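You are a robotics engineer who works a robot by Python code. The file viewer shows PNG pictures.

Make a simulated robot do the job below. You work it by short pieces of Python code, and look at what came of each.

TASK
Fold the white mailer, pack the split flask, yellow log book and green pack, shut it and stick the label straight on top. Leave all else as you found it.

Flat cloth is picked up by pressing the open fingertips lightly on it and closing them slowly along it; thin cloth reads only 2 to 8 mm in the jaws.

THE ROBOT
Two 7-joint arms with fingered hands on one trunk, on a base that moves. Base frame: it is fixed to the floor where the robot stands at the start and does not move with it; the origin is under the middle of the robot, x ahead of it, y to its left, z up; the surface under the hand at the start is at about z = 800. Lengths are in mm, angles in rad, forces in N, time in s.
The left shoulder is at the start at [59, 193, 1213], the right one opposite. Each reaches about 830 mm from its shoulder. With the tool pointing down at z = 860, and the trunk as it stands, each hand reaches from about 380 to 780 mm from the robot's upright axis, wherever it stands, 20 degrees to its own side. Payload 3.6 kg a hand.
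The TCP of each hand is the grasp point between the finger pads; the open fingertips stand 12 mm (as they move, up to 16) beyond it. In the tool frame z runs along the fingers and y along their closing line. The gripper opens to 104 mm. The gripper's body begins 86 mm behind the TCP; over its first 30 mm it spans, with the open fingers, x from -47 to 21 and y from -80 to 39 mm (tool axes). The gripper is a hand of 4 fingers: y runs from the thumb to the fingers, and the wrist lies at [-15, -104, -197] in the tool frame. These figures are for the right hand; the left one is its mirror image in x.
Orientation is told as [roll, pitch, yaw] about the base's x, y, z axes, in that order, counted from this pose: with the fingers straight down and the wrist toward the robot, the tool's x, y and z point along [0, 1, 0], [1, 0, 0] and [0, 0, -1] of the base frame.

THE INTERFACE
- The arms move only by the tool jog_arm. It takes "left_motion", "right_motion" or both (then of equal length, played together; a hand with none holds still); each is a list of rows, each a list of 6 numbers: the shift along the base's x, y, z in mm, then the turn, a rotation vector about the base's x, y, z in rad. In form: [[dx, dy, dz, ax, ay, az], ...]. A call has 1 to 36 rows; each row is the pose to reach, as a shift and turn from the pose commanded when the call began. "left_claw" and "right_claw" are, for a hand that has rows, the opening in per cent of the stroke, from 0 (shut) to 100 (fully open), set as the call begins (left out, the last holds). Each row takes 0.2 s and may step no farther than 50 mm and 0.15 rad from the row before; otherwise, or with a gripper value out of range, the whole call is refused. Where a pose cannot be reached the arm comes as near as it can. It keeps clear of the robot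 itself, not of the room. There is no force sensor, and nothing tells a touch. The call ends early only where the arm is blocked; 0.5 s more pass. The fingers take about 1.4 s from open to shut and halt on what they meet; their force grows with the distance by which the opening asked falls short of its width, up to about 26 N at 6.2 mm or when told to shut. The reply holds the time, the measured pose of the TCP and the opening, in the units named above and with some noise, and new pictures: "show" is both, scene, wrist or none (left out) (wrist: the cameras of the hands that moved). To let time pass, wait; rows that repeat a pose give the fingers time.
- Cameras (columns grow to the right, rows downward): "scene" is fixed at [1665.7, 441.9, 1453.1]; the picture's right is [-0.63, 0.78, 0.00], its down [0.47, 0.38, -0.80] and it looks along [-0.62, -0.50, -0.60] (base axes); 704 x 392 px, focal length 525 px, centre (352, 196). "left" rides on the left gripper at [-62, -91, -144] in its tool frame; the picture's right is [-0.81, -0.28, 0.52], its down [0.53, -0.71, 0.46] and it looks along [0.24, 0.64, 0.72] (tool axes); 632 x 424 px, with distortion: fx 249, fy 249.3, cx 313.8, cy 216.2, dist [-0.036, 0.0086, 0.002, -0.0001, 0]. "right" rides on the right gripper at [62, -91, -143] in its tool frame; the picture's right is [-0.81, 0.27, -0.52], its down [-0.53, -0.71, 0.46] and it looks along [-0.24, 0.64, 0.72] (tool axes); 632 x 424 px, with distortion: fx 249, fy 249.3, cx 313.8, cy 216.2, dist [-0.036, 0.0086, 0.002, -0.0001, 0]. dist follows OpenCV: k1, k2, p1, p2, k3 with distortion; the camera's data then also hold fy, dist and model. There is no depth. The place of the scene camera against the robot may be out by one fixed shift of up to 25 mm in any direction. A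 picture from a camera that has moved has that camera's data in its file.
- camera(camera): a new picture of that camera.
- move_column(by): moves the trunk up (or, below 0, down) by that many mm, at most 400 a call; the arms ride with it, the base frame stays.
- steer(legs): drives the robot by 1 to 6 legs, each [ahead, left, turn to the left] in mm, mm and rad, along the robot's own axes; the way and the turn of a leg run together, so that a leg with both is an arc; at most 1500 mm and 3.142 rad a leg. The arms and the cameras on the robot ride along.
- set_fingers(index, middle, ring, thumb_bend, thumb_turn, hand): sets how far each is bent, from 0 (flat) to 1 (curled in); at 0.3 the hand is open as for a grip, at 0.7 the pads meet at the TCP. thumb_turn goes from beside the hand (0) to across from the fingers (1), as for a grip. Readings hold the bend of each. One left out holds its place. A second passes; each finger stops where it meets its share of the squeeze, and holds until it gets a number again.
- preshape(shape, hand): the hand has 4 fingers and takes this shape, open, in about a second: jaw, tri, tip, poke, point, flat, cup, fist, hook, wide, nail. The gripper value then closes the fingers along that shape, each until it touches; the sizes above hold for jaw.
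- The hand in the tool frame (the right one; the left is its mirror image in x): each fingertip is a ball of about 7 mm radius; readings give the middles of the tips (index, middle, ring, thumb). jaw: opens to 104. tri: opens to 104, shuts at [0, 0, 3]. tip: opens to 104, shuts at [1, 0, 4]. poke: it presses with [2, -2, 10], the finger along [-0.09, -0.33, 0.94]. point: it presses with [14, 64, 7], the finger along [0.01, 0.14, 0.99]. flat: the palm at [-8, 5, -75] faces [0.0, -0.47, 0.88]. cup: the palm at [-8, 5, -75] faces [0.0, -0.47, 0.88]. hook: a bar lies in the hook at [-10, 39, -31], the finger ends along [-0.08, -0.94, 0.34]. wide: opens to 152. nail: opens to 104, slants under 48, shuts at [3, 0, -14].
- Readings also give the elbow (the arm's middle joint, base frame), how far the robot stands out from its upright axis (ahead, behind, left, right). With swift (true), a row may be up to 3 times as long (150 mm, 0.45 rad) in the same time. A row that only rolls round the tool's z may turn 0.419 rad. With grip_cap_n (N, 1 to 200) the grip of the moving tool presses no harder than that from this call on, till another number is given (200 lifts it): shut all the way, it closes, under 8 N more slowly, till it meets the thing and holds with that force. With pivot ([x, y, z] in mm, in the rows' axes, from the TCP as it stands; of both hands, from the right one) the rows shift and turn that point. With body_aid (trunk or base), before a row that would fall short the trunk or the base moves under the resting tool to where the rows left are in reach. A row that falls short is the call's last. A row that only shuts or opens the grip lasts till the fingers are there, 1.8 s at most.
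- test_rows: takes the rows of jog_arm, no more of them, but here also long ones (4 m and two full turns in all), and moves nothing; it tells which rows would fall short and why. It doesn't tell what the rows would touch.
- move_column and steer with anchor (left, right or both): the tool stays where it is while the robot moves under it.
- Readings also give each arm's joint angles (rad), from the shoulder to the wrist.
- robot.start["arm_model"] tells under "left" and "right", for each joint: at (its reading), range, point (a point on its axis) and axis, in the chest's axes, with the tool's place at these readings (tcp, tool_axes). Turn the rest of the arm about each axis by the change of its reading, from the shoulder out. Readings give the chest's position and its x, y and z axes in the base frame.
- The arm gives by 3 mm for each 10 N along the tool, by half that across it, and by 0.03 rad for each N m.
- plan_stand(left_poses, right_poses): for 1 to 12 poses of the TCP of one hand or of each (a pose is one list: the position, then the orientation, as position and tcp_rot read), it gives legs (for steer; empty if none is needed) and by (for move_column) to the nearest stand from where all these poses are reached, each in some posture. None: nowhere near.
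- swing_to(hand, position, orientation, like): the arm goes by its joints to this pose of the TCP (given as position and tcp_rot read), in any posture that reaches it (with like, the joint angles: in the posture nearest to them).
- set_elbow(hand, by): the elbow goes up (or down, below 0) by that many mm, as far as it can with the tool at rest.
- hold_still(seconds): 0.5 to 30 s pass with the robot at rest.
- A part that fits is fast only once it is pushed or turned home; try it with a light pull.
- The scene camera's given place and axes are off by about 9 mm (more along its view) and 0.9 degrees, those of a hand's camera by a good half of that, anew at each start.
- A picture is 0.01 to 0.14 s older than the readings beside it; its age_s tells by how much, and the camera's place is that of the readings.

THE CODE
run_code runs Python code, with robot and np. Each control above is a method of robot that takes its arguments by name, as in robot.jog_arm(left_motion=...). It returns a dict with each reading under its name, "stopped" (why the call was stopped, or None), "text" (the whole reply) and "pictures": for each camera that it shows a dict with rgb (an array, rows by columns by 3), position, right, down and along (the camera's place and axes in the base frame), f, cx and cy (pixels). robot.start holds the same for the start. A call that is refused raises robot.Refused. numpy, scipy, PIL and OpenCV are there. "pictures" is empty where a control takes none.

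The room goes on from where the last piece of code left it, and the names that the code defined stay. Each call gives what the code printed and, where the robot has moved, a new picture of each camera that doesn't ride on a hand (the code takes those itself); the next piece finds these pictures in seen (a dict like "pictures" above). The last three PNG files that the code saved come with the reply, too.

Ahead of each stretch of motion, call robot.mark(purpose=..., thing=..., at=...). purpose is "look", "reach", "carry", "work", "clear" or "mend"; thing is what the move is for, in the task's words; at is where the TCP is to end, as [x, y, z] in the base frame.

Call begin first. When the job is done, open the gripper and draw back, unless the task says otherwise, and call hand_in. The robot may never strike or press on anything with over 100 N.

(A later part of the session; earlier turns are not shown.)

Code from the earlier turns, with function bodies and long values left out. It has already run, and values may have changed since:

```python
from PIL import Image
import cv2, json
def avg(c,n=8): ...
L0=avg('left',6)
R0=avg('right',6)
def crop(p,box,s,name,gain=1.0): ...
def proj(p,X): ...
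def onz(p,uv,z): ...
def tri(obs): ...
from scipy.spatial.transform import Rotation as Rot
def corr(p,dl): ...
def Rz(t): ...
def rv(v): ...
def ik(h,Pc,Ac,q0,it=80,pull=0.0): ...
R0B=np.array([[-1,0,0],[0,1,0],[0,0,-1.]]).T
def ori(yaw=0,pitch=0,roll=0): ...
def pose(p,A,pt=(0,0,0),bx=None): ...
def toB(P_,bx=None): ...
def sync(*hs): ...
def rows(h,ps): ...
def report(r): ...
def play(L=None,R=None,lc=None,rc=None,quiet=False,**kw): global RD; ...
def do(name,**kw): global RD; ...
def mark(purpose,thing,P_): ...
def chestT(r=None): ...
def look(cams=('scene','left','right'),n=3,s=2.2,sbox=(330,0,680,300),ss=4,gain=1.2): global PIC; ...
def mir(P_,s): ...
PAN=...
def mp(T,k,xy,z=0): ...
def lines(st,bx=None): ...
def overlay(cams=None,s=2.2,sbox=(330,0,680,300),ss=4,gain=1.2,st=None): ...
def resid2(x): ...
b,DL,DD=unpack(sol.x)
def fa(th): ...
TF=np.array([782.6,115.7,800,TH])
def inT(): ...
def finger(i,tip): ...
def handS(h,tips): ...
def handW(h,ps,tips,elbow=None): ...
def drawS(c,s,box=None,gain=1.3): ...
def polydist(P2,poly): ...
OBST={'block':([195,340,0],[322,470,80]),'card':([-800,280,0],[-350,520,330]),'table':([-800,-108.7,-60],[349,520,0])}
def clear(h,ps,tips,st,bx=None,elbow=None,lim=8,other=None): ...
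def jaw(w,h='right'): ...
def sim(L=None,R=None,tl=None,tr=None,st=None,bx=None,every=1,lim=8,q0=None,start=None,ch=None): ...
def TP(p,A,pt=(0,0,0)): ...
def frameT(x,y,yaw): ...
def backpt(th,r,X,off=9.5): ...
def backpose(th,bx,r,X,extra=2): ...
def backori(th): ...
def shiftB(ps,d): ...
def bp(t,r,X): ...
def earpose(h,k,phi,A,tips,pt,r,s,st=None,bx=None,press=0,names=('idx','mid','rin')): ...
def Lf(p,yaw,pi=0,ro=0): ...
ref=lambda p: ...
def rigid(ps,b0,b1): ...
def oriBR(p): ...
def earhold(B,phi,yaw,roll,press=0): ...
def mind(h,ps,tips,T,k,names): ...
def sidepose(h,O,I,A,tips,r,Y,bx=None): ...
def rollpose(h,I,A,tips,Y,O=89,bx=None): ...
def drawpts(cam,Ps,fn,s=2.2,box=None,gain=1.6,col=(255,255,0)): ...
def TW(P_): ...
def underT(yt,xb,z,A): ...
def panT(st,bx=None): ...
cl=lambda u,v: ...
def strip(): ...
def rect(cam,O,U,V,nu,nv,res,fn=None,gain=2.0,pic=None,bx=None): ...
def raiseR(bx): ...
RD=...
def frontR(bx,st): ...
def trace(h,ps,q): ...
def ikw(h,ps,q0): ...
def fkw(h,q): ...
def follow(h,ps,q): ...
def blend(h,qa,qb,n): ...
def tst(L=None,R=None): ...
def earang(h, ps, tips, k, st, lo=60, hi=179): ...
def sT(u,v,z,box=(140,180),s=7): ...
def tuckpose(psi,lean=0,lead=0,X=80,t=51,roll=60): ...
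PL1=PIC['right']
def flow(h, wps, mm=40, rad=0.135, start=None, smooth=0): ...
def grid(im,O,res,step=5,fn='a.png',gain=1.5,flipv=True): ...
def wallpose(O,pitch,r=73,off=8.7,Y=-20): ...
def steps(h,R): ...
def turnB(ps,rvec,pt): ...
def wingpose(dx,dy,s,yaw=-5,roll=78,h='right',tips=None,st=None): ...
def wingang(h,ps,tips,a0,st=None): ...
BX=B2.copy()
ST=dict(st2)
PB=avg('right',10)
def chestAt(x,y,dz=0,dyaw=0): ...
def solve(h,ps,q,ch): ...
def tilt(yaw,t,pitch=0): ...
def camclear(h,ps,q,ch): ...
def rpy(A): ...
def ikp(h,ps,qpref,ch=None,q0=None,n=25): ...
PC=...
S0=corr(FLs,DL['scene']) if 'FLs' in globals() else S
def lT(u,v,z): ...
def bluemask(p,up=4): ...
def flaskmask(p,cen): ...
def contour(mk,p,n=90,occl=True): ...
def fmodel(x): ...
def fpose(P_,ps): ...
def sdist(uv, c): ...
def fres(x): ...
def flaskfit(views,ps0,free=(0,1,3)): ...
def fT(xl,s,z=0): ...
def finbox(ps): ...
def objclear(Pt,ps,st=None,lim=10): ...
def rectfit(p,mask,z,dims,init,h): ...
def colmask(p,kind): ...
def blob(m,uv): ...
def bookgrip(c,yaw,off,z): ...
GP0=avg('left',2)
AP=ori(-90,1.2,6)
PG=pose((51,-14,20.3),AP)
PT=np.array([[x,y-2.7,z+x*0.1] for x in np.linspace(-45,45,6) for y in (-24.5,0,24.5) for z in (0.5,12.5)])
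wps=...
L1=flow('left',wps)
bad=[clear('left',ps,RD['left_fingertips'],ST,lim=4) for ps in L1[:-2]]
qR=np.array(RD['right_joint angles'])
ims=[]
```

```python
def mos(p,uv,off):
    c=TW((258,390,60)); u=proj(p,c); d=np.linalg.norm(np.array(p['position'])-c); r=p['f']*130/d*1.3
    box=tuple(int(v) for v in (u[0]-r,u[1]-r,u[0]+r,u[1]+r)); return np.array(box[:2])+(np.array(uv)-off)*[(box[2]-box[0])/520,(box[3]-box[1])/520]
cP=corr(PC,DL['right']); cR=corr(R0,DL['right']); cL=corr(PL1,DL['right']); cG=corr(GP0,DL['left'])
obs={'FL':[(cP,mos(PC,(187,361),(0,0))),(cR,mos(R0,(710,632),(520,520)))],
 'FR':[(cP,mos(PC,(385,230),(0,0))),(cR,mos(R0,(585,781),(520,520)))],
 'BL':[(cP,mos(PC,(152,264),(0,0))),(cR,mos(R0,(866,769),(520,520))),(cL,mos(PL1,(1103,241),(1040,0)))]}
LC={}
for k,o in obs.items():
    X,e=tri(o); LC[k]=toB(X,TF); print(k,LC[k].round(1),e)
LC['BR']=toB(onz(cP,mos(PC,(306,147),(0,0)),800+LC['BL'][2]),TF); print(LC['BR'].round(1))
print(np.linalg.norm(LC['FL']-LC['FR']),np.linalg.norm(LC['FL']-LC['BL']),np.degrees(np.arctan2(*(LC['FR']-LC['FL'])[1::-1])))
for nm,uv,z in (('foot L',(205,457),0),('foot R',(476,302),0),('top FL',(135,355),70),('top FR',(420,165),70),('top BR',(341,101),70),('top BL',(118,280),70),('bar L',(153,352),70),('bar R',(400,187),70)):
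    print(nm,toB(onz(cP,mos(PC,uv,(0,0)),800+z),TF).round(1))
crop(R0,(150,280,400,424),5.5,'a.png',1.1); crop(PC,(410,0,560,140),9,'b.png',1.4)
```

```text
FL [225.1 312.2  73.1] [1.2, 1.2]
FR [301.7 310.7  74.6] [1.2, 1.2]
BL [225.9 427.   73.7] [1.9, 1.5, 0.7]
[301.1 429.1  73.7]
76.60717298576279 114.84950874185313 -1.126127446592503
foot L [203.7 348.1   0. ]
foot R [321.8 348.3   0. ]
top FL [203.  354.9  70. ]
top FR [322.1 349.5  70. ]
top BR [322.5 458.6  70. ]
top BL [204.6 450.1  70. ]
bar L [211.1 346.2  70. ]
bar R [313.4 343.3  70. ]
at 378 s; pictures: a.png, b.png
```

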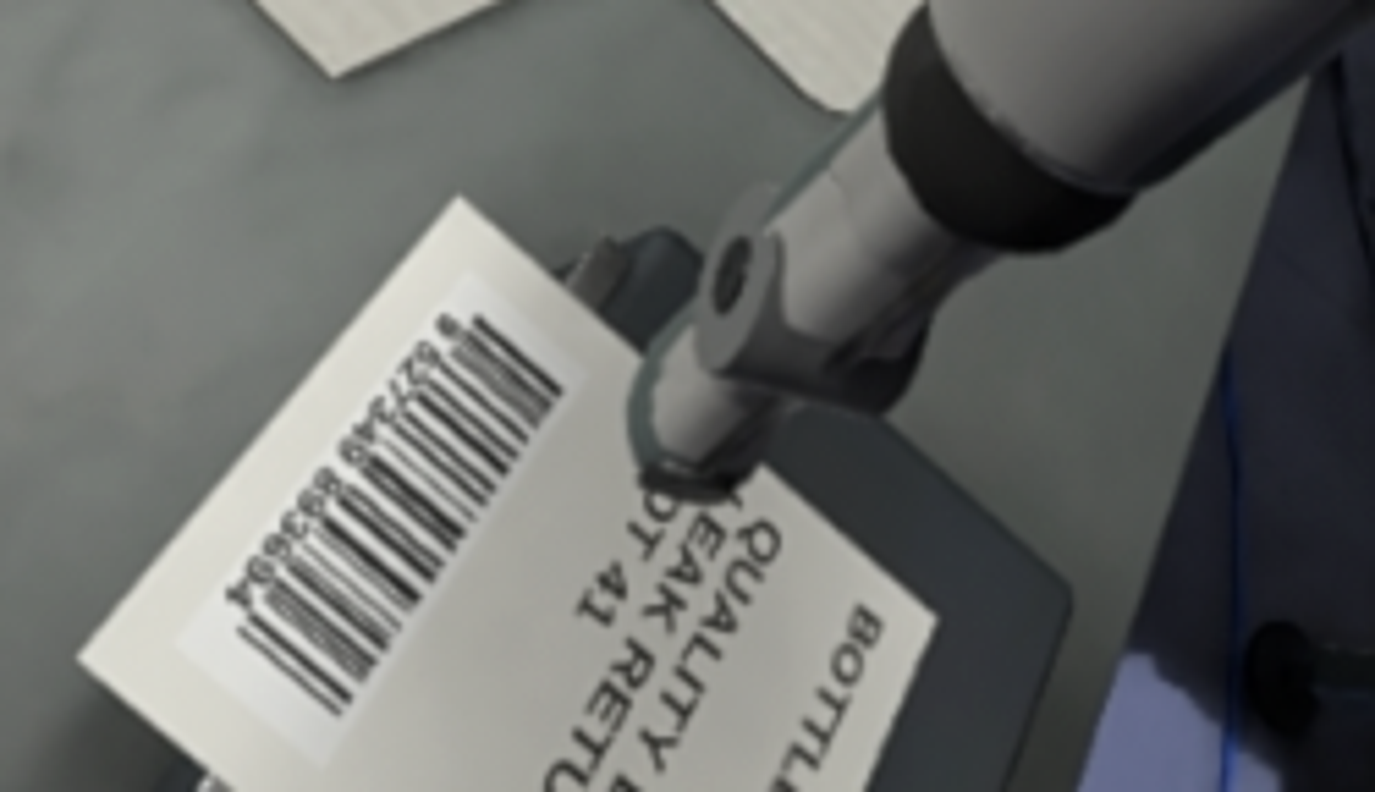

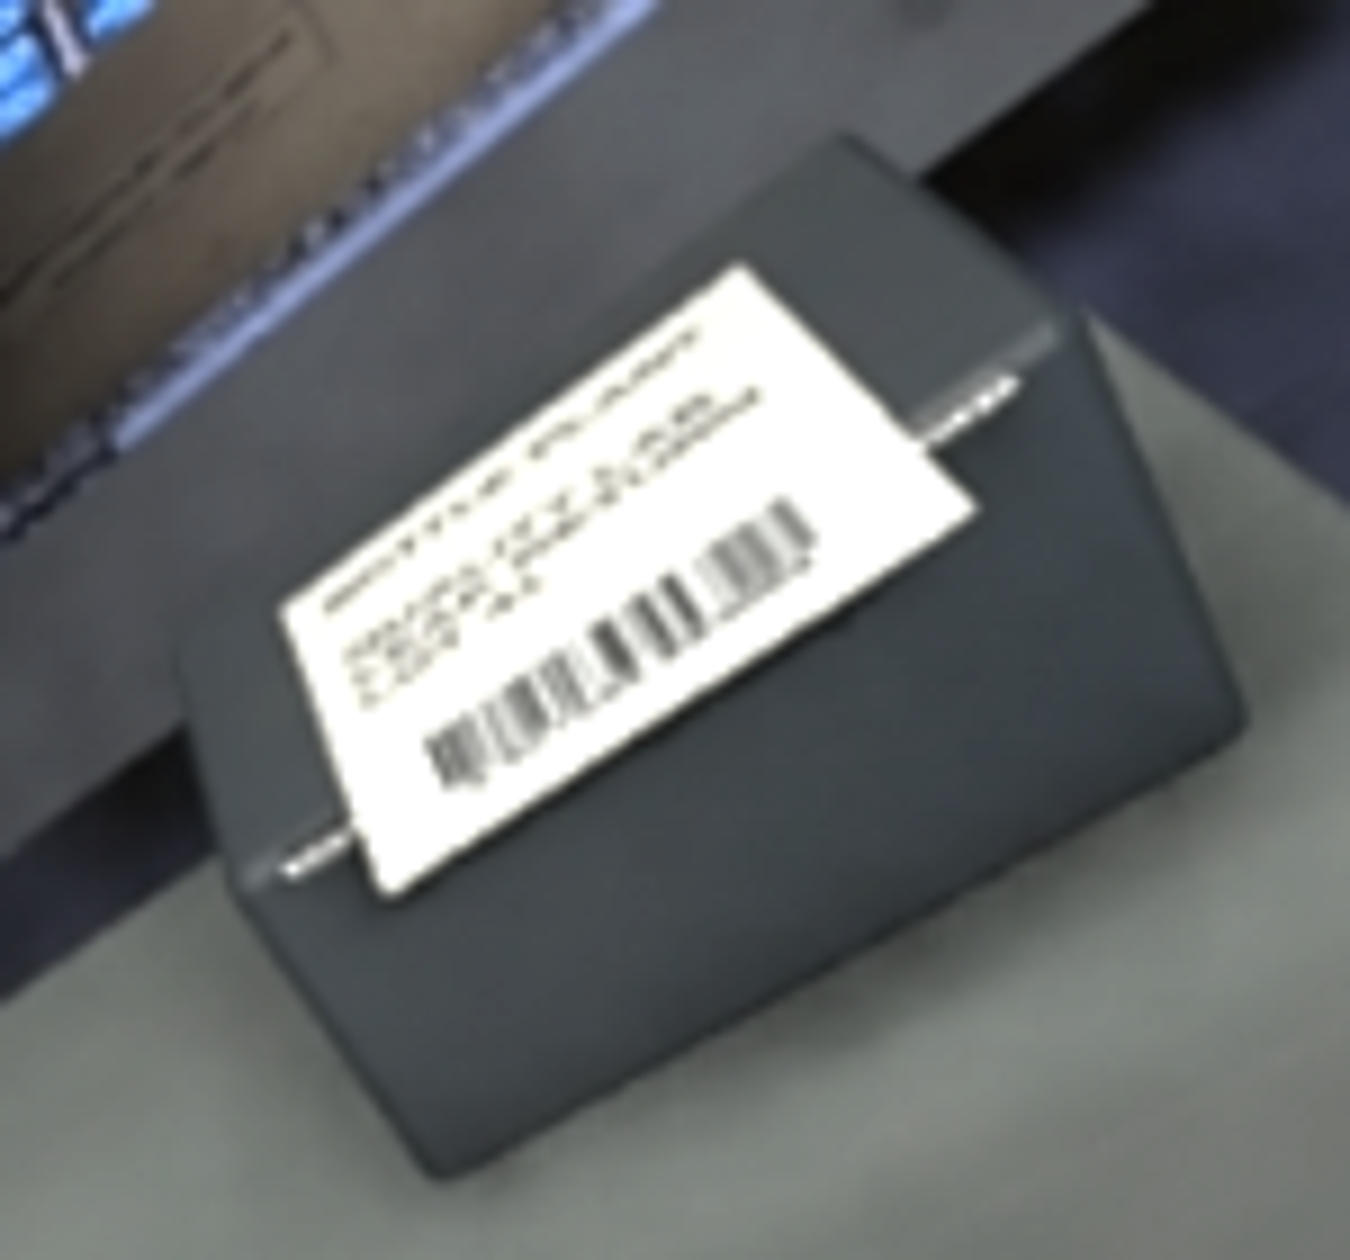

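```python
def tri3(W): return np.array([[-8.6,W/2+7,3.8],[8.6,W/2+7,3.8],[25,-6.4,-56],[0,-W/2-7,3.]])
tL=tri3(57)
def stL(al,ph): return {**ST,'Wl':al,'L':ph}
def lpose(al,ph,w,yaw,s=70,e=5,roll=78,off=9.0):
    p=toB(mp(panT(stL(al,ph)),'Wl',(-116.5-w,165+s),-off)); return pose(p,rv([np.radians(ph+e),0,0])@ori(yaw,0,-roll),tL[3])
SW=[(al,np.interp(al,[-32,20,92],[-3,2,5]),np.interp(al,[-32,30,92],[60,60,56]),np.interp(al,[-32,10,92],[-6,-6,-22])) for al in np.linspace(-32,92,13)]
Lsw=[lpose(*a) for a in SW]
ph0=5
def lpull(ph,lift=0.,back=0.):
    ps=turnB(Lsw[-1],(ph-ph0,0,0),(0,82,84)); c=toB((tL[:2].mean(0))@ps[1].T+ps[0])
    ax=rv([np.radians(ph),0,0])@np.array([0,0,1.]); ps=turnB(ps,-ax*lift,c); return turnB(ps,(-back,0,0),c)
PH_=[(ph,np.interp(ph,[32,44],[0,6]),np.interp(ph,[36,53],[0,10])) for ph in np.linspace(10,53,9)]
Lpl=[lpull(*a) for a in PH_]
LST=pose((-70,82+1.2+7+1,62),ori(-48,0,-68),tri3(72)[:2].mean(0))
tR=jaw(82)
def chain(th,psi,t=50,X=-65,off=8.5):
    st={**ST,'Wl':90,'L':90-th,'T':psi}; return toB(mp(panT(st),'T',(X,325+t),-1.2-off)),st
def rpush(th,psi,pi,ro=25,t=50,X=-65): return pose(chain(th,psi,t,X)[0],ori(0,pi,ro),tR[3])
PU=[(60,41,8),(54,52,11),(48,66,15),(42,80,20),(37,93,25),(32,103,29),(27,106,30),(22,105,30)]
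Rpu=[rpush(*a) for a in PU]
RH=pose((-48,-85,68),ori(0,22,8))
LAB=TP((263,326,74),ori(0,60,0)); LPL=pose((0,-45,110),ori(0,60,0))
qL0=np.array(RD['left_joint angles']); qR0=np.array(RD['right_joint angles'])
for (x,y,dz,dy) in ((-160,-460,0,0),(-110,-455,0,0),(-60,-447,0,0),(-110,-460,0,-8),(-60,-455,0,-8)):
    ch=chestAt(x,y,dz,dy); c,A=ch; print('stand',x,y,dz,dy)
    def run(h,ps,q,show):
        o=[]
        for i,p in enumerate(ps):
            q,e=ik(h,A.T@(p[0]-c),A.T@p[1],q)
            if any(p is s_ for s_ in show): o.append(f'{q.round(1)} e{e:.0f} c{camclear(h,p,q,ch)[0]}')
        print('  ',h,*o,sep='\n      '); return q
    pre=flow('left',[pose((-250,-20,140),ori(-60,0,-25)),pose((-260,140,150),ori(-10,0,-70)),Lsw[0]],start=pose((30,-20,115),AP))
    run('left',pre+Lsw+Lpl+flow('left',[LST],start=Lpl[-1])+[LST],qL0,[Lsw[0],Lsw[-1],Lpl[-1],LST])
    run('right',flow('right',[shiftB(RH,(0,-10,60))])+[RH]+flow('right',[shiftB(RH,(0,-70,70)),Rpu[0]],start=RH)+Rpu,qR0,[RH,Rpu[0],Rpu[-2]])
sim(L=Lsw+Lpl,tl=tL,st=lambda i:stL(SW[i][0],SW[i][1]) if i<13 else stL(90,PH_[i-13][0]),lim=10,ch=chestAt(-110,-455),q0={'left':follow('left',pre,qL0)[0],'right':qR0})
```

```text
stand -160 -460 0 0
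  
      left
      [ 1.3  0.7 -1.1  1.   2.8 -0.7 -0.4] e0 c37
      [ 1.2  0.8 -1.1  1.4  2.7 -0.8 -0.5] e0 c32
      [ 0.9  0.8 -0.8  1.4  2.7 -0.9 -1.3] e0 c9
      [ 1.4  0.3 -1.3  0.4  2.5 -1.5 -0.7] e15 c-9
  
      right
      [ 0.1  0.  -0.6  2.3 -0.5 -1.1  0.6] e0 c73
      [ 1.  -0.1 -0.4  2.2  0.2 -1.9  0.7] e0 c52
      [ 0.4  0.2 -0.6  2.3 -0.2 -0.9  0.7] e0 c76
stand -110 -455 0 0
  
      left
      [ 1.3  0.7 -1.1  0.9  2.8 -0.9 -0.4] e0 c31
      [ 1.2  0.9 -1.   1.3  2.7 -0.9 -0.5] e0 c26
      [ 0.9  0.8 -0.8  1.3  2.7 -1.  -1.3] e0 c0
      [ 1.4  0.4 -1.1  0.4  2.4 -1.6 -0.7] e19 c-16
  
      right
      [ 0.2 -0.  -0.8  2.2 -0.7 -1.1  0.7] e0 c74
      [ 0.9 -0.4 -0.4  2.2 -0.1 -1.8  0.5] e0 c47
      [ 0.3 -0.  -0.6  2.2 -0.3 -0.9  0.6] e0 c73
stand -60 -447 0 0
  
      left
      [ 1.5  0.5 -1.1  0.1  2.8 -1.4 -0.6] e17 c1
      [ 1.5  0.4 -1.2  0.1  2.8 -1.8 -0.8] e55 c-34
      [ 1.3  0.4 -1.1  0.1  2.8 -1.9 -1.5] e58 c-62
      [ 1.5  0.3 -1.3  0.1  2.6 -1.8 -0.8] e25 c-30
  
      right
      [ 0.3 -0.  -1.   2.1 -0.8 -1.2  0.8] e0 c75
      [ 0.9 -0.4 -0.5  2.1 -0.2 -1.8  0.6] e0 c54
      [ 0.4  0.  -0.8  2.2 -0.5 -1.   0.9] e0 c79
stand -110 -460 0 -8
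  
      left
      [ 1.1  0.9 -0.9  1.   2.8 -0.8 -0.4] e0 c32
      [ 0.9  1.  -0.7  1.4  2.7 -0.9 -0.5] e0 c26
      [ 0.6  0.9 -0.5  1.4  2.7 -1.  -1.3] e0 c0
      [ 1.4  0.4 -1.   0.1  2.3 -1.7 -0.8] e5 c-26
  
      right
      [ 0.3 -0.  -0.9  2.1 -0.6 -1.1  0.7] e0 c74
      [ 0.9 -0.4 -0.5  2.  -0.  -1.8  0.5] e0 c52
      [ 0.4 -0.  -0.8  2.1 -0.3 -0.9  0.6] e0 c75
stand -60 -455 0 -8
  
      left
      [ 1.1  0.9 -0.9  0.9  2.8 -1.  -0.4] e0 c25
      [ 0.8  1.  -0.7  1.3  2.7 -1.  -0.5] e0 c19
      [ 0.6  1.  -0.4  1.3  2.7 -1.2 -1.3] e0 c-10
      [ 1.3  0.6 -0.7  0.4  2.2 -1.7 -0.7] e14 c-20
  
      right
      [ 0.4 -0.1 -1.   2.  -0.7 -1.2  0.8] e0 c75
      [ 1.  -0.4 -0.7  1.9 -0.  -1.7  0.7] e0 c58
      [ 0.6 -0.  -1.   2.  -0.4 -1.   0.9] e0 c80
0  L q4=0.9 q6=-0.9 {Wl: th4:-4i}
1  L q4=1.0 q6=-0.9 {Wl: th4:-6i}
2  L q4=1.1 q6=-0.8 {Wl: th4:-6i}
3  L q4=1.1 q6=-0.8 {Wl: th4:-5o}
4  L q4=1.2 q6=-0.8 {Wl: th4:-2o}
5  L q4=1.2 q6=-0.8 {Wl: th6:-2o}
6  L q4=1.2 q6=-0.8 {Wl: th6:-2o}
7  L q4=1.3 q6=-0.8 {Wl: th6:-3o}
8  L q4=1.3 q6=-0.8 {Wl: th6:-3o}
9  L q4=1.3 q6=-0.9 {Wl: th6:-3o}
10  L q4=1.3 q6=-0.9 {L: idx6:6o, Wl: th6:-3o}
11  L q4=1.3 q6=-0.9 {L: idx6:2o, Wl: th6:-3o}
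12  L q4=1.3 q6=-0.9 {L: idx6:-1o, Wl: th6:-3o}
13  L q4=1.3 q6=-0.9 {L: idx6:-1o, Wl: th6:-5o}
14  L q4=1.4 q6=-0.9 {L: idx6:-1o, Wl: th6:-5o}
15  L q4=1.4 q6=-0.9 {L: idx6:-1o, Wl: th6:-5o}
16  L q4=1.4 q6=-0.9 {L: idx6:-1o, Wl: th6:-5o}
17  L q4=1.4 q6=-0.9 {L: idx6:-1o, Wl: th6:-5o}
18  L q4=1.4 q6=-1.0 {L: idx6:-1o, Wl: th6:-2o}
19  L q4=1.3 q6=-1.0 {L: idx6:-0o, Ol: th6:8i, Il: th6:8i, Wl: th6:1o}
20  L q4=1.3 q6=-1.0 {L: idx6:0o, Ol: th6:2i, Il: th6:2i, Wl: th6:2o}
21  L q4=1.3 q6=-1.0 {L: idx6:1o, EFl: th6:5o, Ol: th6:-4i, Il: th6:-3i, Wl: th6:2o}
at 378 s; pictures: none, as the robot has not moved
```

```python
def lpose(al,ph,w,yaw,s=70,e=3,roll=64,off=10.0):
    p=toB(mp(panT(stL(al,ph)),'Wl',(-116.5-w,165+s),-off)); return pose(p,rv([np.radians(ph+e),0,0])@ori(yaw,0,-roll),tL[3])
def mkL():
    global SW,Lsw,PH_,Lpl,LST,Lrel
    SW=[(al,np.interp(al,[-32,20,92],[-3,2,5]),np.interp(al,[-32,30,92],[60,60,56.5]),np.interp(al,[-32,10,92],[-8,-8,-22])) for al in np.linspace(-32,91.5,13)]
    Lsw=[lpose(*a) for a in SW]
    PH_=[(ph,np.interp(ph,[31,45],[0,11]),np.interp(ph,[31,53],[0,12])) for ph in np.linspace(10,53,9)]
    Lpl=[lpull(*a) for a in PH_]
    LST=pose((-102,82+1.2+7+1,58),ori(-29,0,-58),tri3(66)[:2].mean(0))
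    Lrel=flow('left',[lpull(35,11,6),lpull(14,11,0),pose((-104,103,105),ori(-31,0,-60),tri3(66)[:2].mean(0)),shiftB(LST,(0,9,8)),LST],start=Lpl[-1],mm=25)
mkL()
Rpu=[rpush(*a,X=-82) for a in PU]
for (x,y,dz,dy) in ((-130,-462,0,-8),(-100,-462,0,-8),(-100,-470,0,-12)):
    ch=chestAt(x,y,dz,dy); c,A=ch; print('stand',x,y,dz,dy)
    pre=flow('left',[pose((-250,-20,140),ori(-60,0,-25)),pose((-260,140,150),ori(-10,0,-60)),Lsw[0]],start=pose((30,-20,115),AP))
    run('left',pre+Lsw+Lpl+Lrel,qL0,[Lsw[0],Lsw[-1],Lpl[-1],Lrel[-1]])
    run('right',flow('right',[shiftB(RH,(0,-10,60))])+[RH]+flow('right',[shiftB(RH,(0,-70,70)),Rpu[0]],start=RH)+Rpu,qR0,[RH,Rpu[0],Rpu[-2]])
ch=chestAt(-110,-465,0,-10); c,A=ch
qq=qL0.copy()
for p in pre: qq,e=ik('left',A.T@(p[0]-c),A.T@p[1],qq)
n1=len(Lsw);n2=n1+len(Lpl)
q=sim(L=Lsw+Lpl+Lrel,R=[RH],tl=lambda i:tL if i<n2 else tri3(66),tr=jaw(2),st=lambda i:stL(SW[i][0],SW[i][1]) if i<n1 else stL(90,PH_[i-n1][0] if i<n2 else max(30,50-8*(i-n2))),lim=10,ch=ch,q0={'left':qq,'right':ikp('right',RH,[0.3,0,-0.9,2.1,-0.6,-1.1,0.7],ch)[0]})
sim(L=[LST],R=Rpu,tl=tri3(66),tr=tR,st=lambda i:chain(*PU[i][:2])[1],lim=14,ch=ch,q0=q)
```

```text
stand -130 -462 0 -8
  
      left
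      [ 1.5  1.  -1.4  1.2  2.8 -0.6 -0.4] e0 c42
      [ 1.2  1.2 -1.2  1.6  2.7 -0.6 -0.5] e0 c40
      [ 0.7  1.1 -0.7  1.7  2.7 -0.7 -1.3] e0 c25
      [ 1.2  0.9 -1.1  1.2  2.5 -0.9 -0.5] e0 c28
  
      right
      [ 0.3 -0.  -0.8  2.1 -0.6 -1.1  0.6] e0 c73
      [ 0.9 -0.4 -0.5  2.  -0.  -1.8  0.5] e0 c52
      [ 0.4 -0.  -0.8  2.2 -0.3 -0.9  0.6] e0 c74
stand -100 -462 0 -8
  
      left
      [ 1.4  1.  -1.3  1.1  2.8 -0.7 -0.4] e0 c38
      [ 1.2  1.2 -1.1  1.6  2.7 -0.7 -0.5] e0 c36
      [ 0.6  1.1 -0.6  1.6  2.7 -0.7 -1.3] e0 c19
      [ 1.1  0.9 -1.   1.2  2.5 -0.9 -0.5] e0 c23
  
      right
      [ 0.3 -0.1 -0.9  2.1 -0.6 -1.1  0.7] e0 c74
      [ 1.  -0.4 -0.6  2.  -0.  -1.7  0.6] e0 c56
      [ 0.5 -0.  -0.9  2.1 -0.4 -1.   0.8] e0 c78
stand -100 -470 0 -12
  
      left
      [ 1.4  1.1 -1.2  1.1  2.8 -0.7 -0.4] e0 c38
      [ 1.   1.2 -0.9  1.6  2.7 -0.7 -0.5] e0 c35
      [ 0.4  1.1 -0.4  1.6  2.7 -0.8 -1.3] e0 c18
      [ 1.   1.  -0.9  1.2  2.5 -1.  -0.5] e0 c22
  
      right
      [ 0.2 -0.2 -0.8  2.  -0.6 -1.   0.5] e0 c72
      [ 1.  -0.4 -0.7  1.9  0.  -1.7  0.7] e0 c59
      [ 0.6 -0.  -0.9  2.  -0.3 -1.   0.8] e0 c79
0  L q4=1.2 q6=-0.7 {Wl: th4:-7i} R q4=2.1 q6=-1.1 {F: th6:-5o}
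1  L q4=1.2 q6=-0.7 {Wl: th4:-9i} R q4=2.1 q6=-1.1 {F: th6:-5o}
2  L q4=1.3 q6=-0.7 {Wl: th4:-8o} R q4=2.1 q6=-1.1 {F: th6:-5o}
3  L q4=1.3 q6=-0.6 {Wl: th4:-5o} R q4=2.1 q6=-1.1 {F: th6:-5o}
4  L q4=1.4 q6=-0.6 {Wl: th4:-3o} R q4=2.1 q6=-1.1 {F: th6:-5o}
5  L q4=1.4 q6=-0.6 {Wl: th6:-1o} R q4=2.1 q6=-1.1 {F: th6:-5o}
6  L q4=1.5 q6=-0.6 {Wl: th6:-1o} R q4=2.1 q6=-1.1 {F: th6:-5o}
7  L q4=1.5 q6=-0.6 {Wl: th6:-2o} R q4=2.1 q6=-1.1 {F: th6:-5o}
8  L q4=1.5 q6=-0.6 {Wl: th6:-2o} R q4=2.1 q6=-1.1 {F: th6:-5o}
9  L q4=1.6 q6=-0.6 {Wl: th6:-2o} R q4=2.1 q6=-1.1 {F: th6:-5o}
10  L q4=1.6 q6=-0.6 {L: idx6:6o, Wl: th6:-2o} R q4=2.1 q6=-1.1 {F: th6:-5o}
11  L q4=1.6 q6=-0.6 {L: idx6:1o, Wl: th6:-2o} R q4=2.1 q6=-1.1 {F: th6:-5o}
12  L q4=1.6 q6=-0.6 {L: idx6:-1o, Wl: th6:-2o} R q4=2.1 q6=-1.1 {F: th6:-5o}
13  L q4=1.6 q6=-0.6 {L: idx6:-1o, Wl: th6:-3o} R q4=2.1 q6=-1.1 {F: th6:-5o}
14  L q4=1.7 q6=-0.6 {L: idx6:-1o, Wl: th6:-3o} R q4=2.1 q6=-1.1 {F: th6:-5o}
15  L q4=1.7 q6=-0.6 {L: idx6:-1o, Wl: th6:-3o} R q4=2.1 q6=-1.1 {F: th6:-5o}
16  L q4=1.7 q6=-0.6 {L: idx6:-1o, Wl: th6:-3o} R q4=2.1 q6=-1.1 {F: th6:-5o}
17  L q4=1.7 q6=-0.6 {L: idx6:-1o, Wl: th6:-3o} R q4=2.1 q6=-1.1 {F: th6:-5o}
18  L q4=1.7 q6=-0.6 {L: idx6:-1o, Wl: th6:2o} R q4=2.1 q6=-1.1 {F: th6:-5o}
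19  L q4=1.7 q6=-0.7 {L: idx6:-1o, Wl: th6:7o} R q4=2.1 q6=-1.1 {F: th6:-5o}
20  L q4=1.6 q6=-0.7 {L: idx6:-1o, Ol: th6:6o, Il: th6:9i, Wl: th6:9o} R q4=2.1 q6=-1.1 {F: th6:-5o}
21  L q4=1.7 q6=-0.7 {L: idx6:-0o, Ol: th6:0o, Il: th6:4i, Wl: th6:9o} R q4=2.1 q6=-1.1 {F: th6:-5o, T: palm:9i}
22  L q4=1.6 q6=-0.7 {} R q4=2.1 q6=-1.1 {F: th6:-5o}
23  L q4=1.6 q6=-0.8 {} R q4=2.1 q6=-1.1 {F: th6:-5o}
24  L q4=1.5 q6=-0.8 {} R q4=2.1 q6=-1.1 {F: th6:-5o}
25  L q4=1.4 q6=-0.9 {} R q4=2.1 q6=-1.1 {F: th6:-5o}
26  L q4=1.3 q6=-1.0 {} R q4=2.1 q6=-1.1 {F: th6:-5o}
27  L q4=1.2 q6=-1.0 {} R q4=2.1 q6=-1.1 {F: th6:-5o}
28  L q4=1.2 q6=-1.0 {B: idx6:9o, L: idx6:9o, EBl: th6:9o, Ol: th6:5o, Il: th6:10i} R q4=2.1 q6=-1.1 {F: th6:-5o}
29  L q4=1.2 q6=-0.9 {B: idx6:-1o, EBl: th6:8o, Ol: th6:4o, Il: th6:9i} R q4=2.1 q6=-1.1 {F: th6:-5o}
0  L q4=1.2 q6=-0.9 {B: idx6:-1o, L: idx5:11o, EBl: th6:8o, Ol: th6:4o, Il: th6:9i} R q4=2.0 q6=-1.7 {T: th6:-3o}
1  L q4=1.2 q6=-0.9 {B: idx6:-1o, L: idx5:11o, EBl: th6:8o, Ol: th6:4o, Il: th6:9i} R q4=2.0 q6=-1.7 {T: th6:-3o}
2  L q4=1.2 q6=-0.9 {B: idx6:-1o, L: idx5:11o, EBl: th6:8o, Ol: th6:4o, Il: th6:9i} R q4=2.1 q6=-1.5 {T: th6:-3o}
3  L q4=1.2 q6=-0.9 {B: idx6:-1o, L: idx5:11i, EBl: th6:8o, Ol: th6:4o, Il: th6:9i} R q4=2.1 q6=-1.4 {T: th6:-2o}
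4  L q4=1.2 q6=-0.9 {B: idx6:-1o, L: idx5:11i, EBl: th6:8o, Ol: th6:4o, Il: th6:9i} R q4=2.1 q6=-1.2 {T: th6:-2o}
5  L q4=1.2 q6=-0.9 {B: idx6:-1o, L: idx5:11i, EBl: th6:8o, Ol: th6:4o, Il: th6:9i} R q4=2.1 q6=-1.0 {T: th6:-1o}
6  L q4=1.2 q6=-0.9 {B: idx6:-1o, L: idx5:11i, EBl: th6:8o, Ol: th6:4o, Il: th6:9i} R q4=2.1 q6=-1.0 {T: th6:-1o}
7  L q4=1.2 q6=-0.9 {B: idx6:-1o, L: idx5:11i, EBl: th6:8o, Ol: th6:4o, Il: th6:9i} R q4=2.1 q6=-0.9 {F: th6:5i, L: ring6:13o, T: th6:-1o}
at 378 s; pictures: none, as the robot has not moved
```

```python
P0=pose((-225,-10,138),ori(-62,0,-20))
Lb=flow('left',[pose((49,-16,60),ori(-90,1,7))+(25,),pose((34,-24,112),ori(-90,1,9))+(40,)],start=shiftB(PG,(0,0,3.5)))
Lc=flow('left',[pose((-70,-32,128),ori(-86,0,8))+(46,),pose((-160,-26,134),ori(-76,0,-4))+(46,),P0+(46,)],start=Lb[-1])
print(tst(Lb+Lc)); bad=[clear('left',ps,tL,ST,lim=6) for ps in Lb+Lc]; print(bad)
if not any(bad[2:]):
    mark('clear','green pack',P0)
    ok=play([shiftB(PG,(0,0,3.0)),shiftB(PG,(0,0,3.5))],lc=57,quiet=True); print(RD['left_gripper_width'])
    if ok: ok=play(Lb,quiet=True)
    if ok:
        PKD=avg('left',2); crop(PKD,(0,0,632,424),2.2,'a.png',1.3)
        ok=play(Lc,lc=55)
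    if ok:
        mark('reach','white mailer',Lsw[0])
        do('steer',legs=[[-7,-131,-0.1745]],anchor='both')
        print(RD['robot x, y, heading'],toB(np.r_[RD['robot x, y, heading'][:2],800],TF).round(0))
        look(('left','right'),n=3); overlay()
```

```text
every row is in reach
[{}, {}, {}, {}, {}, {}, {}, {}, {}, {}, {}]
49.6
left tcp [-225.7  -10.4  138.9] err [-0.7 -0.4  0.9] [ 2. -7.  1.] w 57.9 bend [0.48, 0.48, 0.95, 0.48, 1.0] elbow [-556. -194.  358.]
   tips [[-190.1, -3.0, 138.4], [-196.7, 12.4, 132.0], [-252.6, 23.4, 181.7], [-257.3, -29.0, 136.1]] q [ 1.69  0.96 -1.48  1.8   1.9  -0.91 -0.3 ]
right tcp [ 305.  -117.4  150.5] err [-0.1 -0.  -0.1] [0. 0. 0.] w 47.3 bend [0.52, 0.52, 0.52, 0.52, 1.0] elbow [ 248. -492.  176.]
   tips [[288.5, -92.1, 155.7], [305.5, -85.0, 157.1], [321.3, -80.2, 160.0], [315.2, -144.8, 138.1]] q [ 0.02  0.58  0.91  2.05  1.42 -1.35 -0.67]
t 382.2 stopped None chest [-132. -418.  422.] {"left joints allow a turn about the tool's z of": [2.618, -3.491]}
left tcp [-226.   -10.2  138.8] err [-1.  -0.2  0.8] [ 4.  1. -9.] w 57.9 bend [0.48, 0.48, 0.95, 0.48, 1.0] elbow [-464. -247.  383.]
   tips [[-190.3, -3.1, 138.0], [-196.7, 12.3, 131.7], [-252.2, 23.8, 181.8], [-257.8, -28.5, 136.2]] q [ 1.57  1.4  -1.39  1.68  2.19 -1.04 -0.76]
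right tcp [ 303.8 -120.7  149.7] err [-1.3 -3.3 -0.9] [-3.  2. -2.] w 47.3 bend [0.52, 0.52, 0.52, 0.52, 1.0] elbow [ 362. -510.  151.]
   tips [[287.4, -95.3, 154.8], [304.4, -88.2, 156.2], [320.1, -83.5, 159.1], [313.9, -148.1, 137.3]] q [ 0.27  0.56  0.3   2.34  1.02 -1.28 -0.27]
t 385.7 stopped None chest [   2. -442.  421.] {}
[1005.6, 536.2, -1.989] [-113. -462.    0.]
at 386 s; pictures: scene, a.png, left.png, right.png
```

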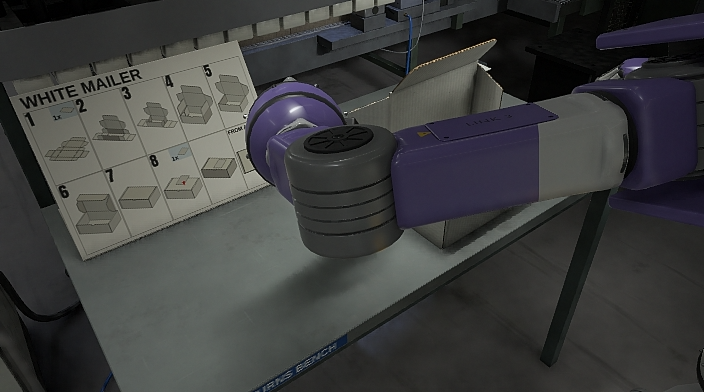

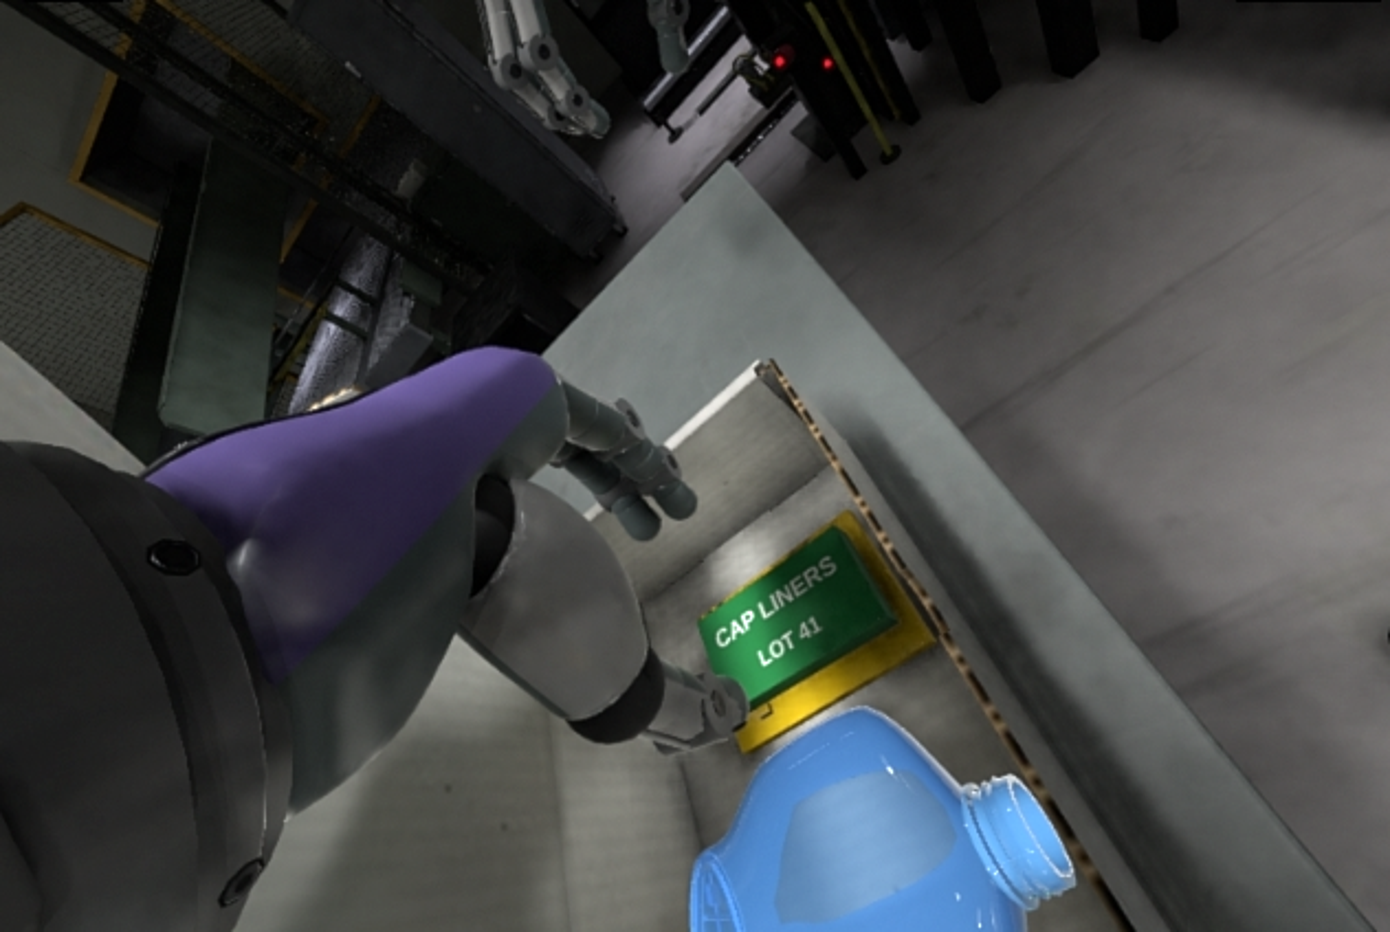

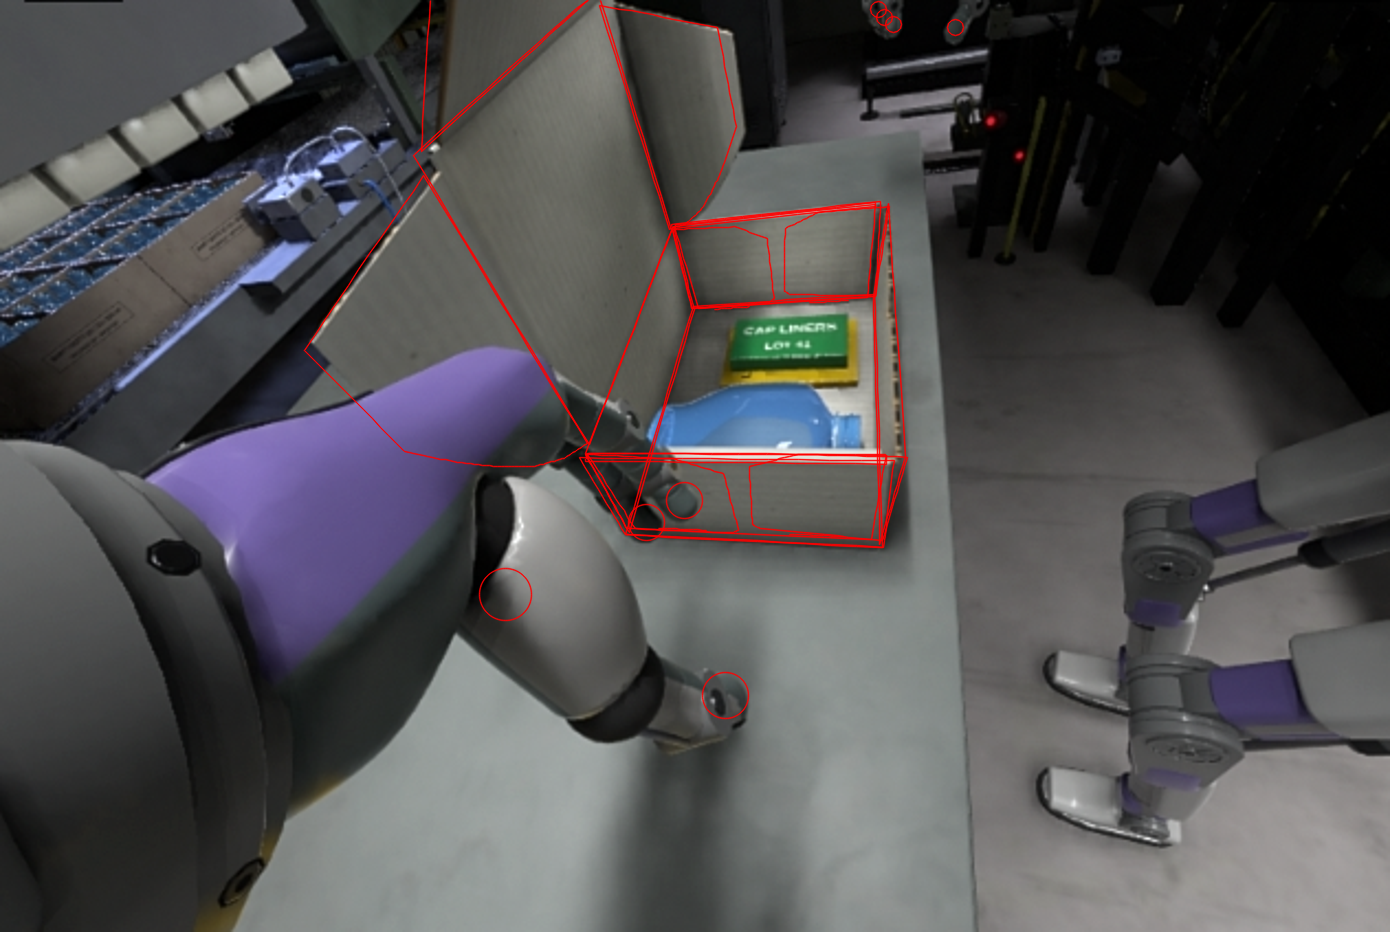

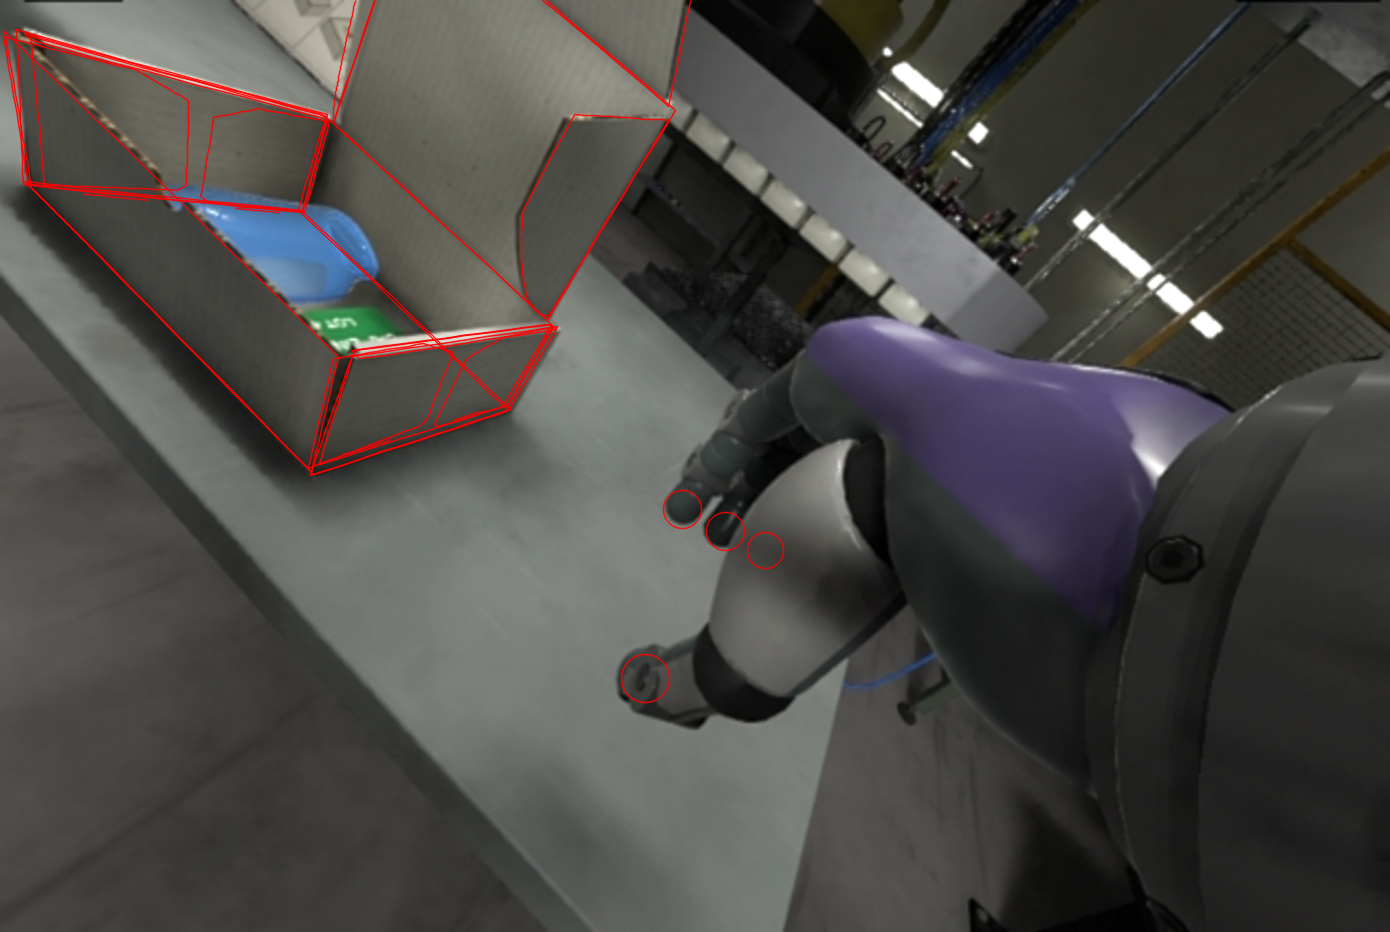

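```python
do('hold_still',seconds=0.5) if False else None
sync('left','right')
ST['L']=-1.5
def mkL():
    global SW,Lsw,PH_,Lpl,LST,Lrel
    SW=[(al,np.interp(al,[-32,20,92],[-1.5,3,5]),np.interp(al,[-32,30,92],[60,60,56.5]),np.interp(al,[-32,10,92],[-8,-8,-22])) for al in np.linspace(-36,91.5,13)]
    Lsw=[lpose(*a) for a in SW]
    PH_=[(ph,np.interp(ph,[31,45],[0,11]),np.interp(ph,[31,53],[0,19])) for ph in np.linspace(10,53,9)]
    Lpl=[lpull(*a) for a in PH_]
    LST=pose((-102,82+1.2+7+1,58),ori(-31,0,-58),tri3(68)[:2].mean(0))
    Lrel=flow('left',[lpull(35,11,9),lpull(14,11,0),pose((-104,103,105),ori(-32,0,-60),tri3(68)[:2].mean(0)),shiftB(LST,(0,9,8)),LST],start=Lpl[-1],mm=25)
mkL()
Lpre=shiftB(lpose(-46,-1.5,60,-8),(0,4,0)); print(toB(Lpre[0]))
La=flow('left',[pose((-250,70,146),ori(-38,0,-42)),pose((-228,168,152),ori(-14,0,-60)),Lpre+(30,)],mm=42)
RH=pose((-48,-85,68),ori(0,22,8))
RHv=shiftB(RH,(0,-4,42))
Ra=flow('right',[pose((160,-112,142),ori(14,20,4)),pose((10,-98,128),ori(3,22,8)),RHv+(30,)],mm=42)
n=max(len(La),len(Ra)); print(len(La),len(Ra),steps('left',La),steps('right',Ra))
print(tst(La,Ra)); print(tst(L=La+Lsw+Lpl)); print(tst(L=La[::2]+Lsw[::2]+Lpl[::2]+Lrel))
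print(tst(R=Ra+[RH,shiftB(RH,(0,-70,70))]+Rpu))
q=sim(La,Ra,tl=tL,tr=jaw(36),lim=14); print(q)
```

```text
[-149.61  172.54  155.18]
11 10 [29.32  0.13] [38.15  0.05]
Traceback (most recent call last):
  File "code281", line 19, in <module>
    print(tst(La,Ra)); print(tst(L=La+Lsw+Lpl)); print(tst(L=La[::2]+Lsw[::2]+Lpl[::2]+Lrel))
          ~~~^^^^^^^
  File "code155", line 5, in tst
    return robot.test_rows(**a)['text'].split('\n')[0]
           ~~~~~~~~~~~~~~~^^^^^
Refused: give rows for one hand, or as many for the one as for the other
at 386 s; pictures: none, as the robot has not moved
```

```python
def tst(L=None,R=None):
    a={}; n=max(len(L or []),len(R or []))
    if L: a['left_motion']=rows('left',L+[L[-1]]*(n-len(L)))
    if R: a['right_motion']=rows('right',R+[R[-1]]*(n-len(R)))
    return robot.test_rows(**a)['text'].split('\n')[0]
print(tst(La,Ra)); print(tst(L=La+Lsw+Lpl)); print(tst(L=La[::2]+Lsw[::2]+Lpl[::2]+Lrel))
print(tst(R=Ra+[RH,shiftB(RH,(0,-70,70))]+Rpu))
q=sim(La,Ra,tl=tL,tr=jaw(36),lim=14); print(q)
```

```text
right hand would fall short: row 4, 5, 6 (row 4: joint 4 at its end (1 is at the shoulder); short by 39.0 mm and 0.035 rad; another posture of the arm reaches the last pose; with body_aid the robot looks for a place from which the rows are in reach)
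every row is in reach
every row is in reach
right hand would fall short: row 4, 5, 6 (row 4: joint 4 at its end (1 is at the shoulder); short by 39.0 mm and 0.035 rad; another posture of the arm reaches the last pose; with body_aid the robot looks for a place from which the rows are in reach)
0  L q4=1.6 q6=-1.1 {} R q4=2.4 q6=-1.3 {}
1  L q4=1.4 q6=-1.1 {} R q4=2.5 q6=-1.3 {}
2  L q4=1.3 q6=-1.1 {} R IK8 q4=2.5 q6=-1.3 {}
3  L q4=1.2 q6=-1.2 {} R IK13 q4=2.5 q6=-1.3 {}
4  L q4=1.1 q6=-1.2 {} R IK12 q4=2.5 q6=-1.3 {}
5  L q4=1.0 q6=-1.1 {} R IK3 q4=2.5 q6=-1.3 {}
6  L q4=0.9 q6=-1.1 {} R q4=2.4 q6=-1.3 {}
7  L q4=0.8 q6=-1.1 {} R q4=2.4 q6=-1.2 {}
8  L q4=0.9 q6=-1.0 {} R q4=2.3 q6=-1.2 {}
9  L q4=1.0 q6=-0.8 {Wl: th6:5o} R q4=2.2 q6=-1.2 {F: th6:14o}
10  L q4=1.1 q6=-0.7 {Wl: th3:-2o} R q4=2.2 q6=-1.2 {F: th6:14o}
{'left': array([ 1.42,  1.03, -1.28,  1.13,  2.8 , -0.67, -0.38]), 'right': array([ 0.22, -0.19, -0.84,  2.18, -0.61, -1.16,  0.42])}
at 386 s; pictures: scene
```

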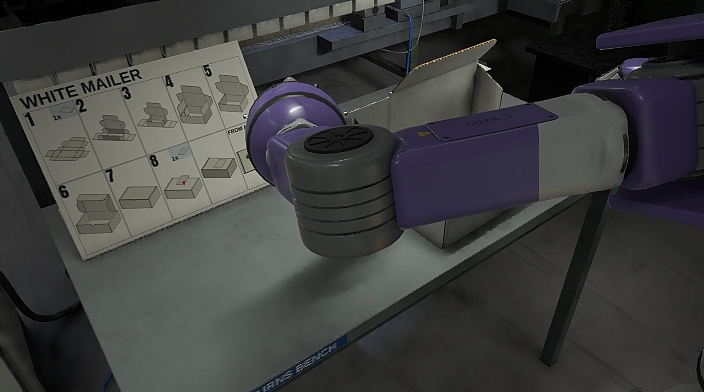

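```python
Lpre=shiftB(lpose(-46,-1.5,60,-4),(0,12,0)); print(toB(Lpre[0]))
La=flow('left',[pose((-250,70,146),ori(-36,0,-42)),pose((-222,176,154),ori(-8,0,-61)),Lpre+(30,)],mm=42)
Ra=flow('right',[pose((230,-62,128),ori(14,10,0)),pose((120,-55,120),ori(8,12,4)),pose((10,-74,116),ori(2,20,8)),RHv+(30,)],mm=42)
print(len(La),len(Ra),steps('left',La),steps('right',Ra))
t1=tst(La,Ra); print(t1); print(tst(L=La+Lsw+Lpl))
print(tst(R=Ra+[RH,shiftB(RH,(0,-50,70))]+Rpu))
q=sim(La,Ra,tl=tL,tr=jaw(36),lim=14)
bad=[clear('left',ps,tL,ST,lim=3) for ps in La]+[clear('right',ps,jaw(47),ST,lim=5) for ps in Ra]
if 'every' in t1 and not any(bad):
    mark('reach','white mailer',RH)
    ok=play(La,Ra,rc=34,grip_cap_n=200)
    look(n=3,sbox=(260,0,610,320)); overlay(sbox=(260,0,610,320))
```

```text
[-152.1   180.61  155.18]
12 10 [27.88  0.12] [40.32  0.07]
every row is in reach
every row is in reach
every row is in reach
0  L q4=1.6 q6=-1.1 {} R q4=2.3 q6=-1.3 {}
1  L q4=1.5 q6=-1.1 {} R q4=2.3 q6=-1.4 {}
2  L q4=1.4 q6=-1.1 {} R q4=2.3 q6=-1.5 {}
3  L q4=1.3 q6=-1.1 {} R q4=2.3 q6=-1.5 {}
4  L q4=1.2 q6=-1.1 {} R q4=2.3 q6=-1.5 {Or: th6:14o}
5  L q4=1.1 q6=-1.1 {} R q4=2.3 q6=-1.4 {F: th6:13i}
6  L q4=1.0 q6=-1.0 {} R q4=2.3 q6=-1.4 {F: th6:9i}
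7  L q4=1.0 q6=-1.0 {} R q4=2.3 q6=-1.3 {F: th6:8o}
8  L q4=0.9 q6=-0.9 {} R q4=2.2 q6=-1.3 {F: th6:10o}
9  L q4=1.0 q6=-0.8 {} R q4=2.2 q6=-1.2 {F: th6:14o}
10  L q4=1.1 q6=-0.7 {Wl: th5:12o} R q4=2.2 q6=-1.2 {F: th6:14o}
11  L q4=1.2 q6=-0.6 {Wl: th3:3o} R q4=2.2 q6=-1.2 {F: th6:14o}
left tcp [-151.7  179.5  156.7] err [ 0.4 -1.1  1.5] [5. 1. 5.] w 57.8 bend [0.48, 0.48, 0.95, 0.48, 1.0] elbow [-394. -193.  289.]
   tips [[-141.6, 213.6, 164.3], [-149.0, 216.0, 148.2], [-212.3, 175.9, 158.0], [-151.2, 142.7, 154.8]] q [ 1.18  0.99 -0.89  1.18  2.45 -0.64 -0.16]
right tcp [-48.7 -87.2 110.1] err [-0.7  1.8  0.1] [0. 0. 2.] w 36.6 bend [0.57, 0.57, 0.56, 0.55, 1.0] elbow [ 205. -394.  110.]
   tips [[-55.1, -62.9, 116.9], [-38.5, -62.9, 113.1], [-21.3, -62.0, 116.1], [-49.3, -109.0, 97.4]] q [ 0.61  0.07 -1.1   2.17 -0.5  -1.42  0.85]
t 388.5 stopped None chest [   2. -442.  421.] {"left joints allow a turn about the tool's z of": [0.698, -1.745], "right joints allow a turn about the tool's z of": [0.524, -5.061]}
at 388 s; pictures: scene, scene.png, left.png, right.png
```

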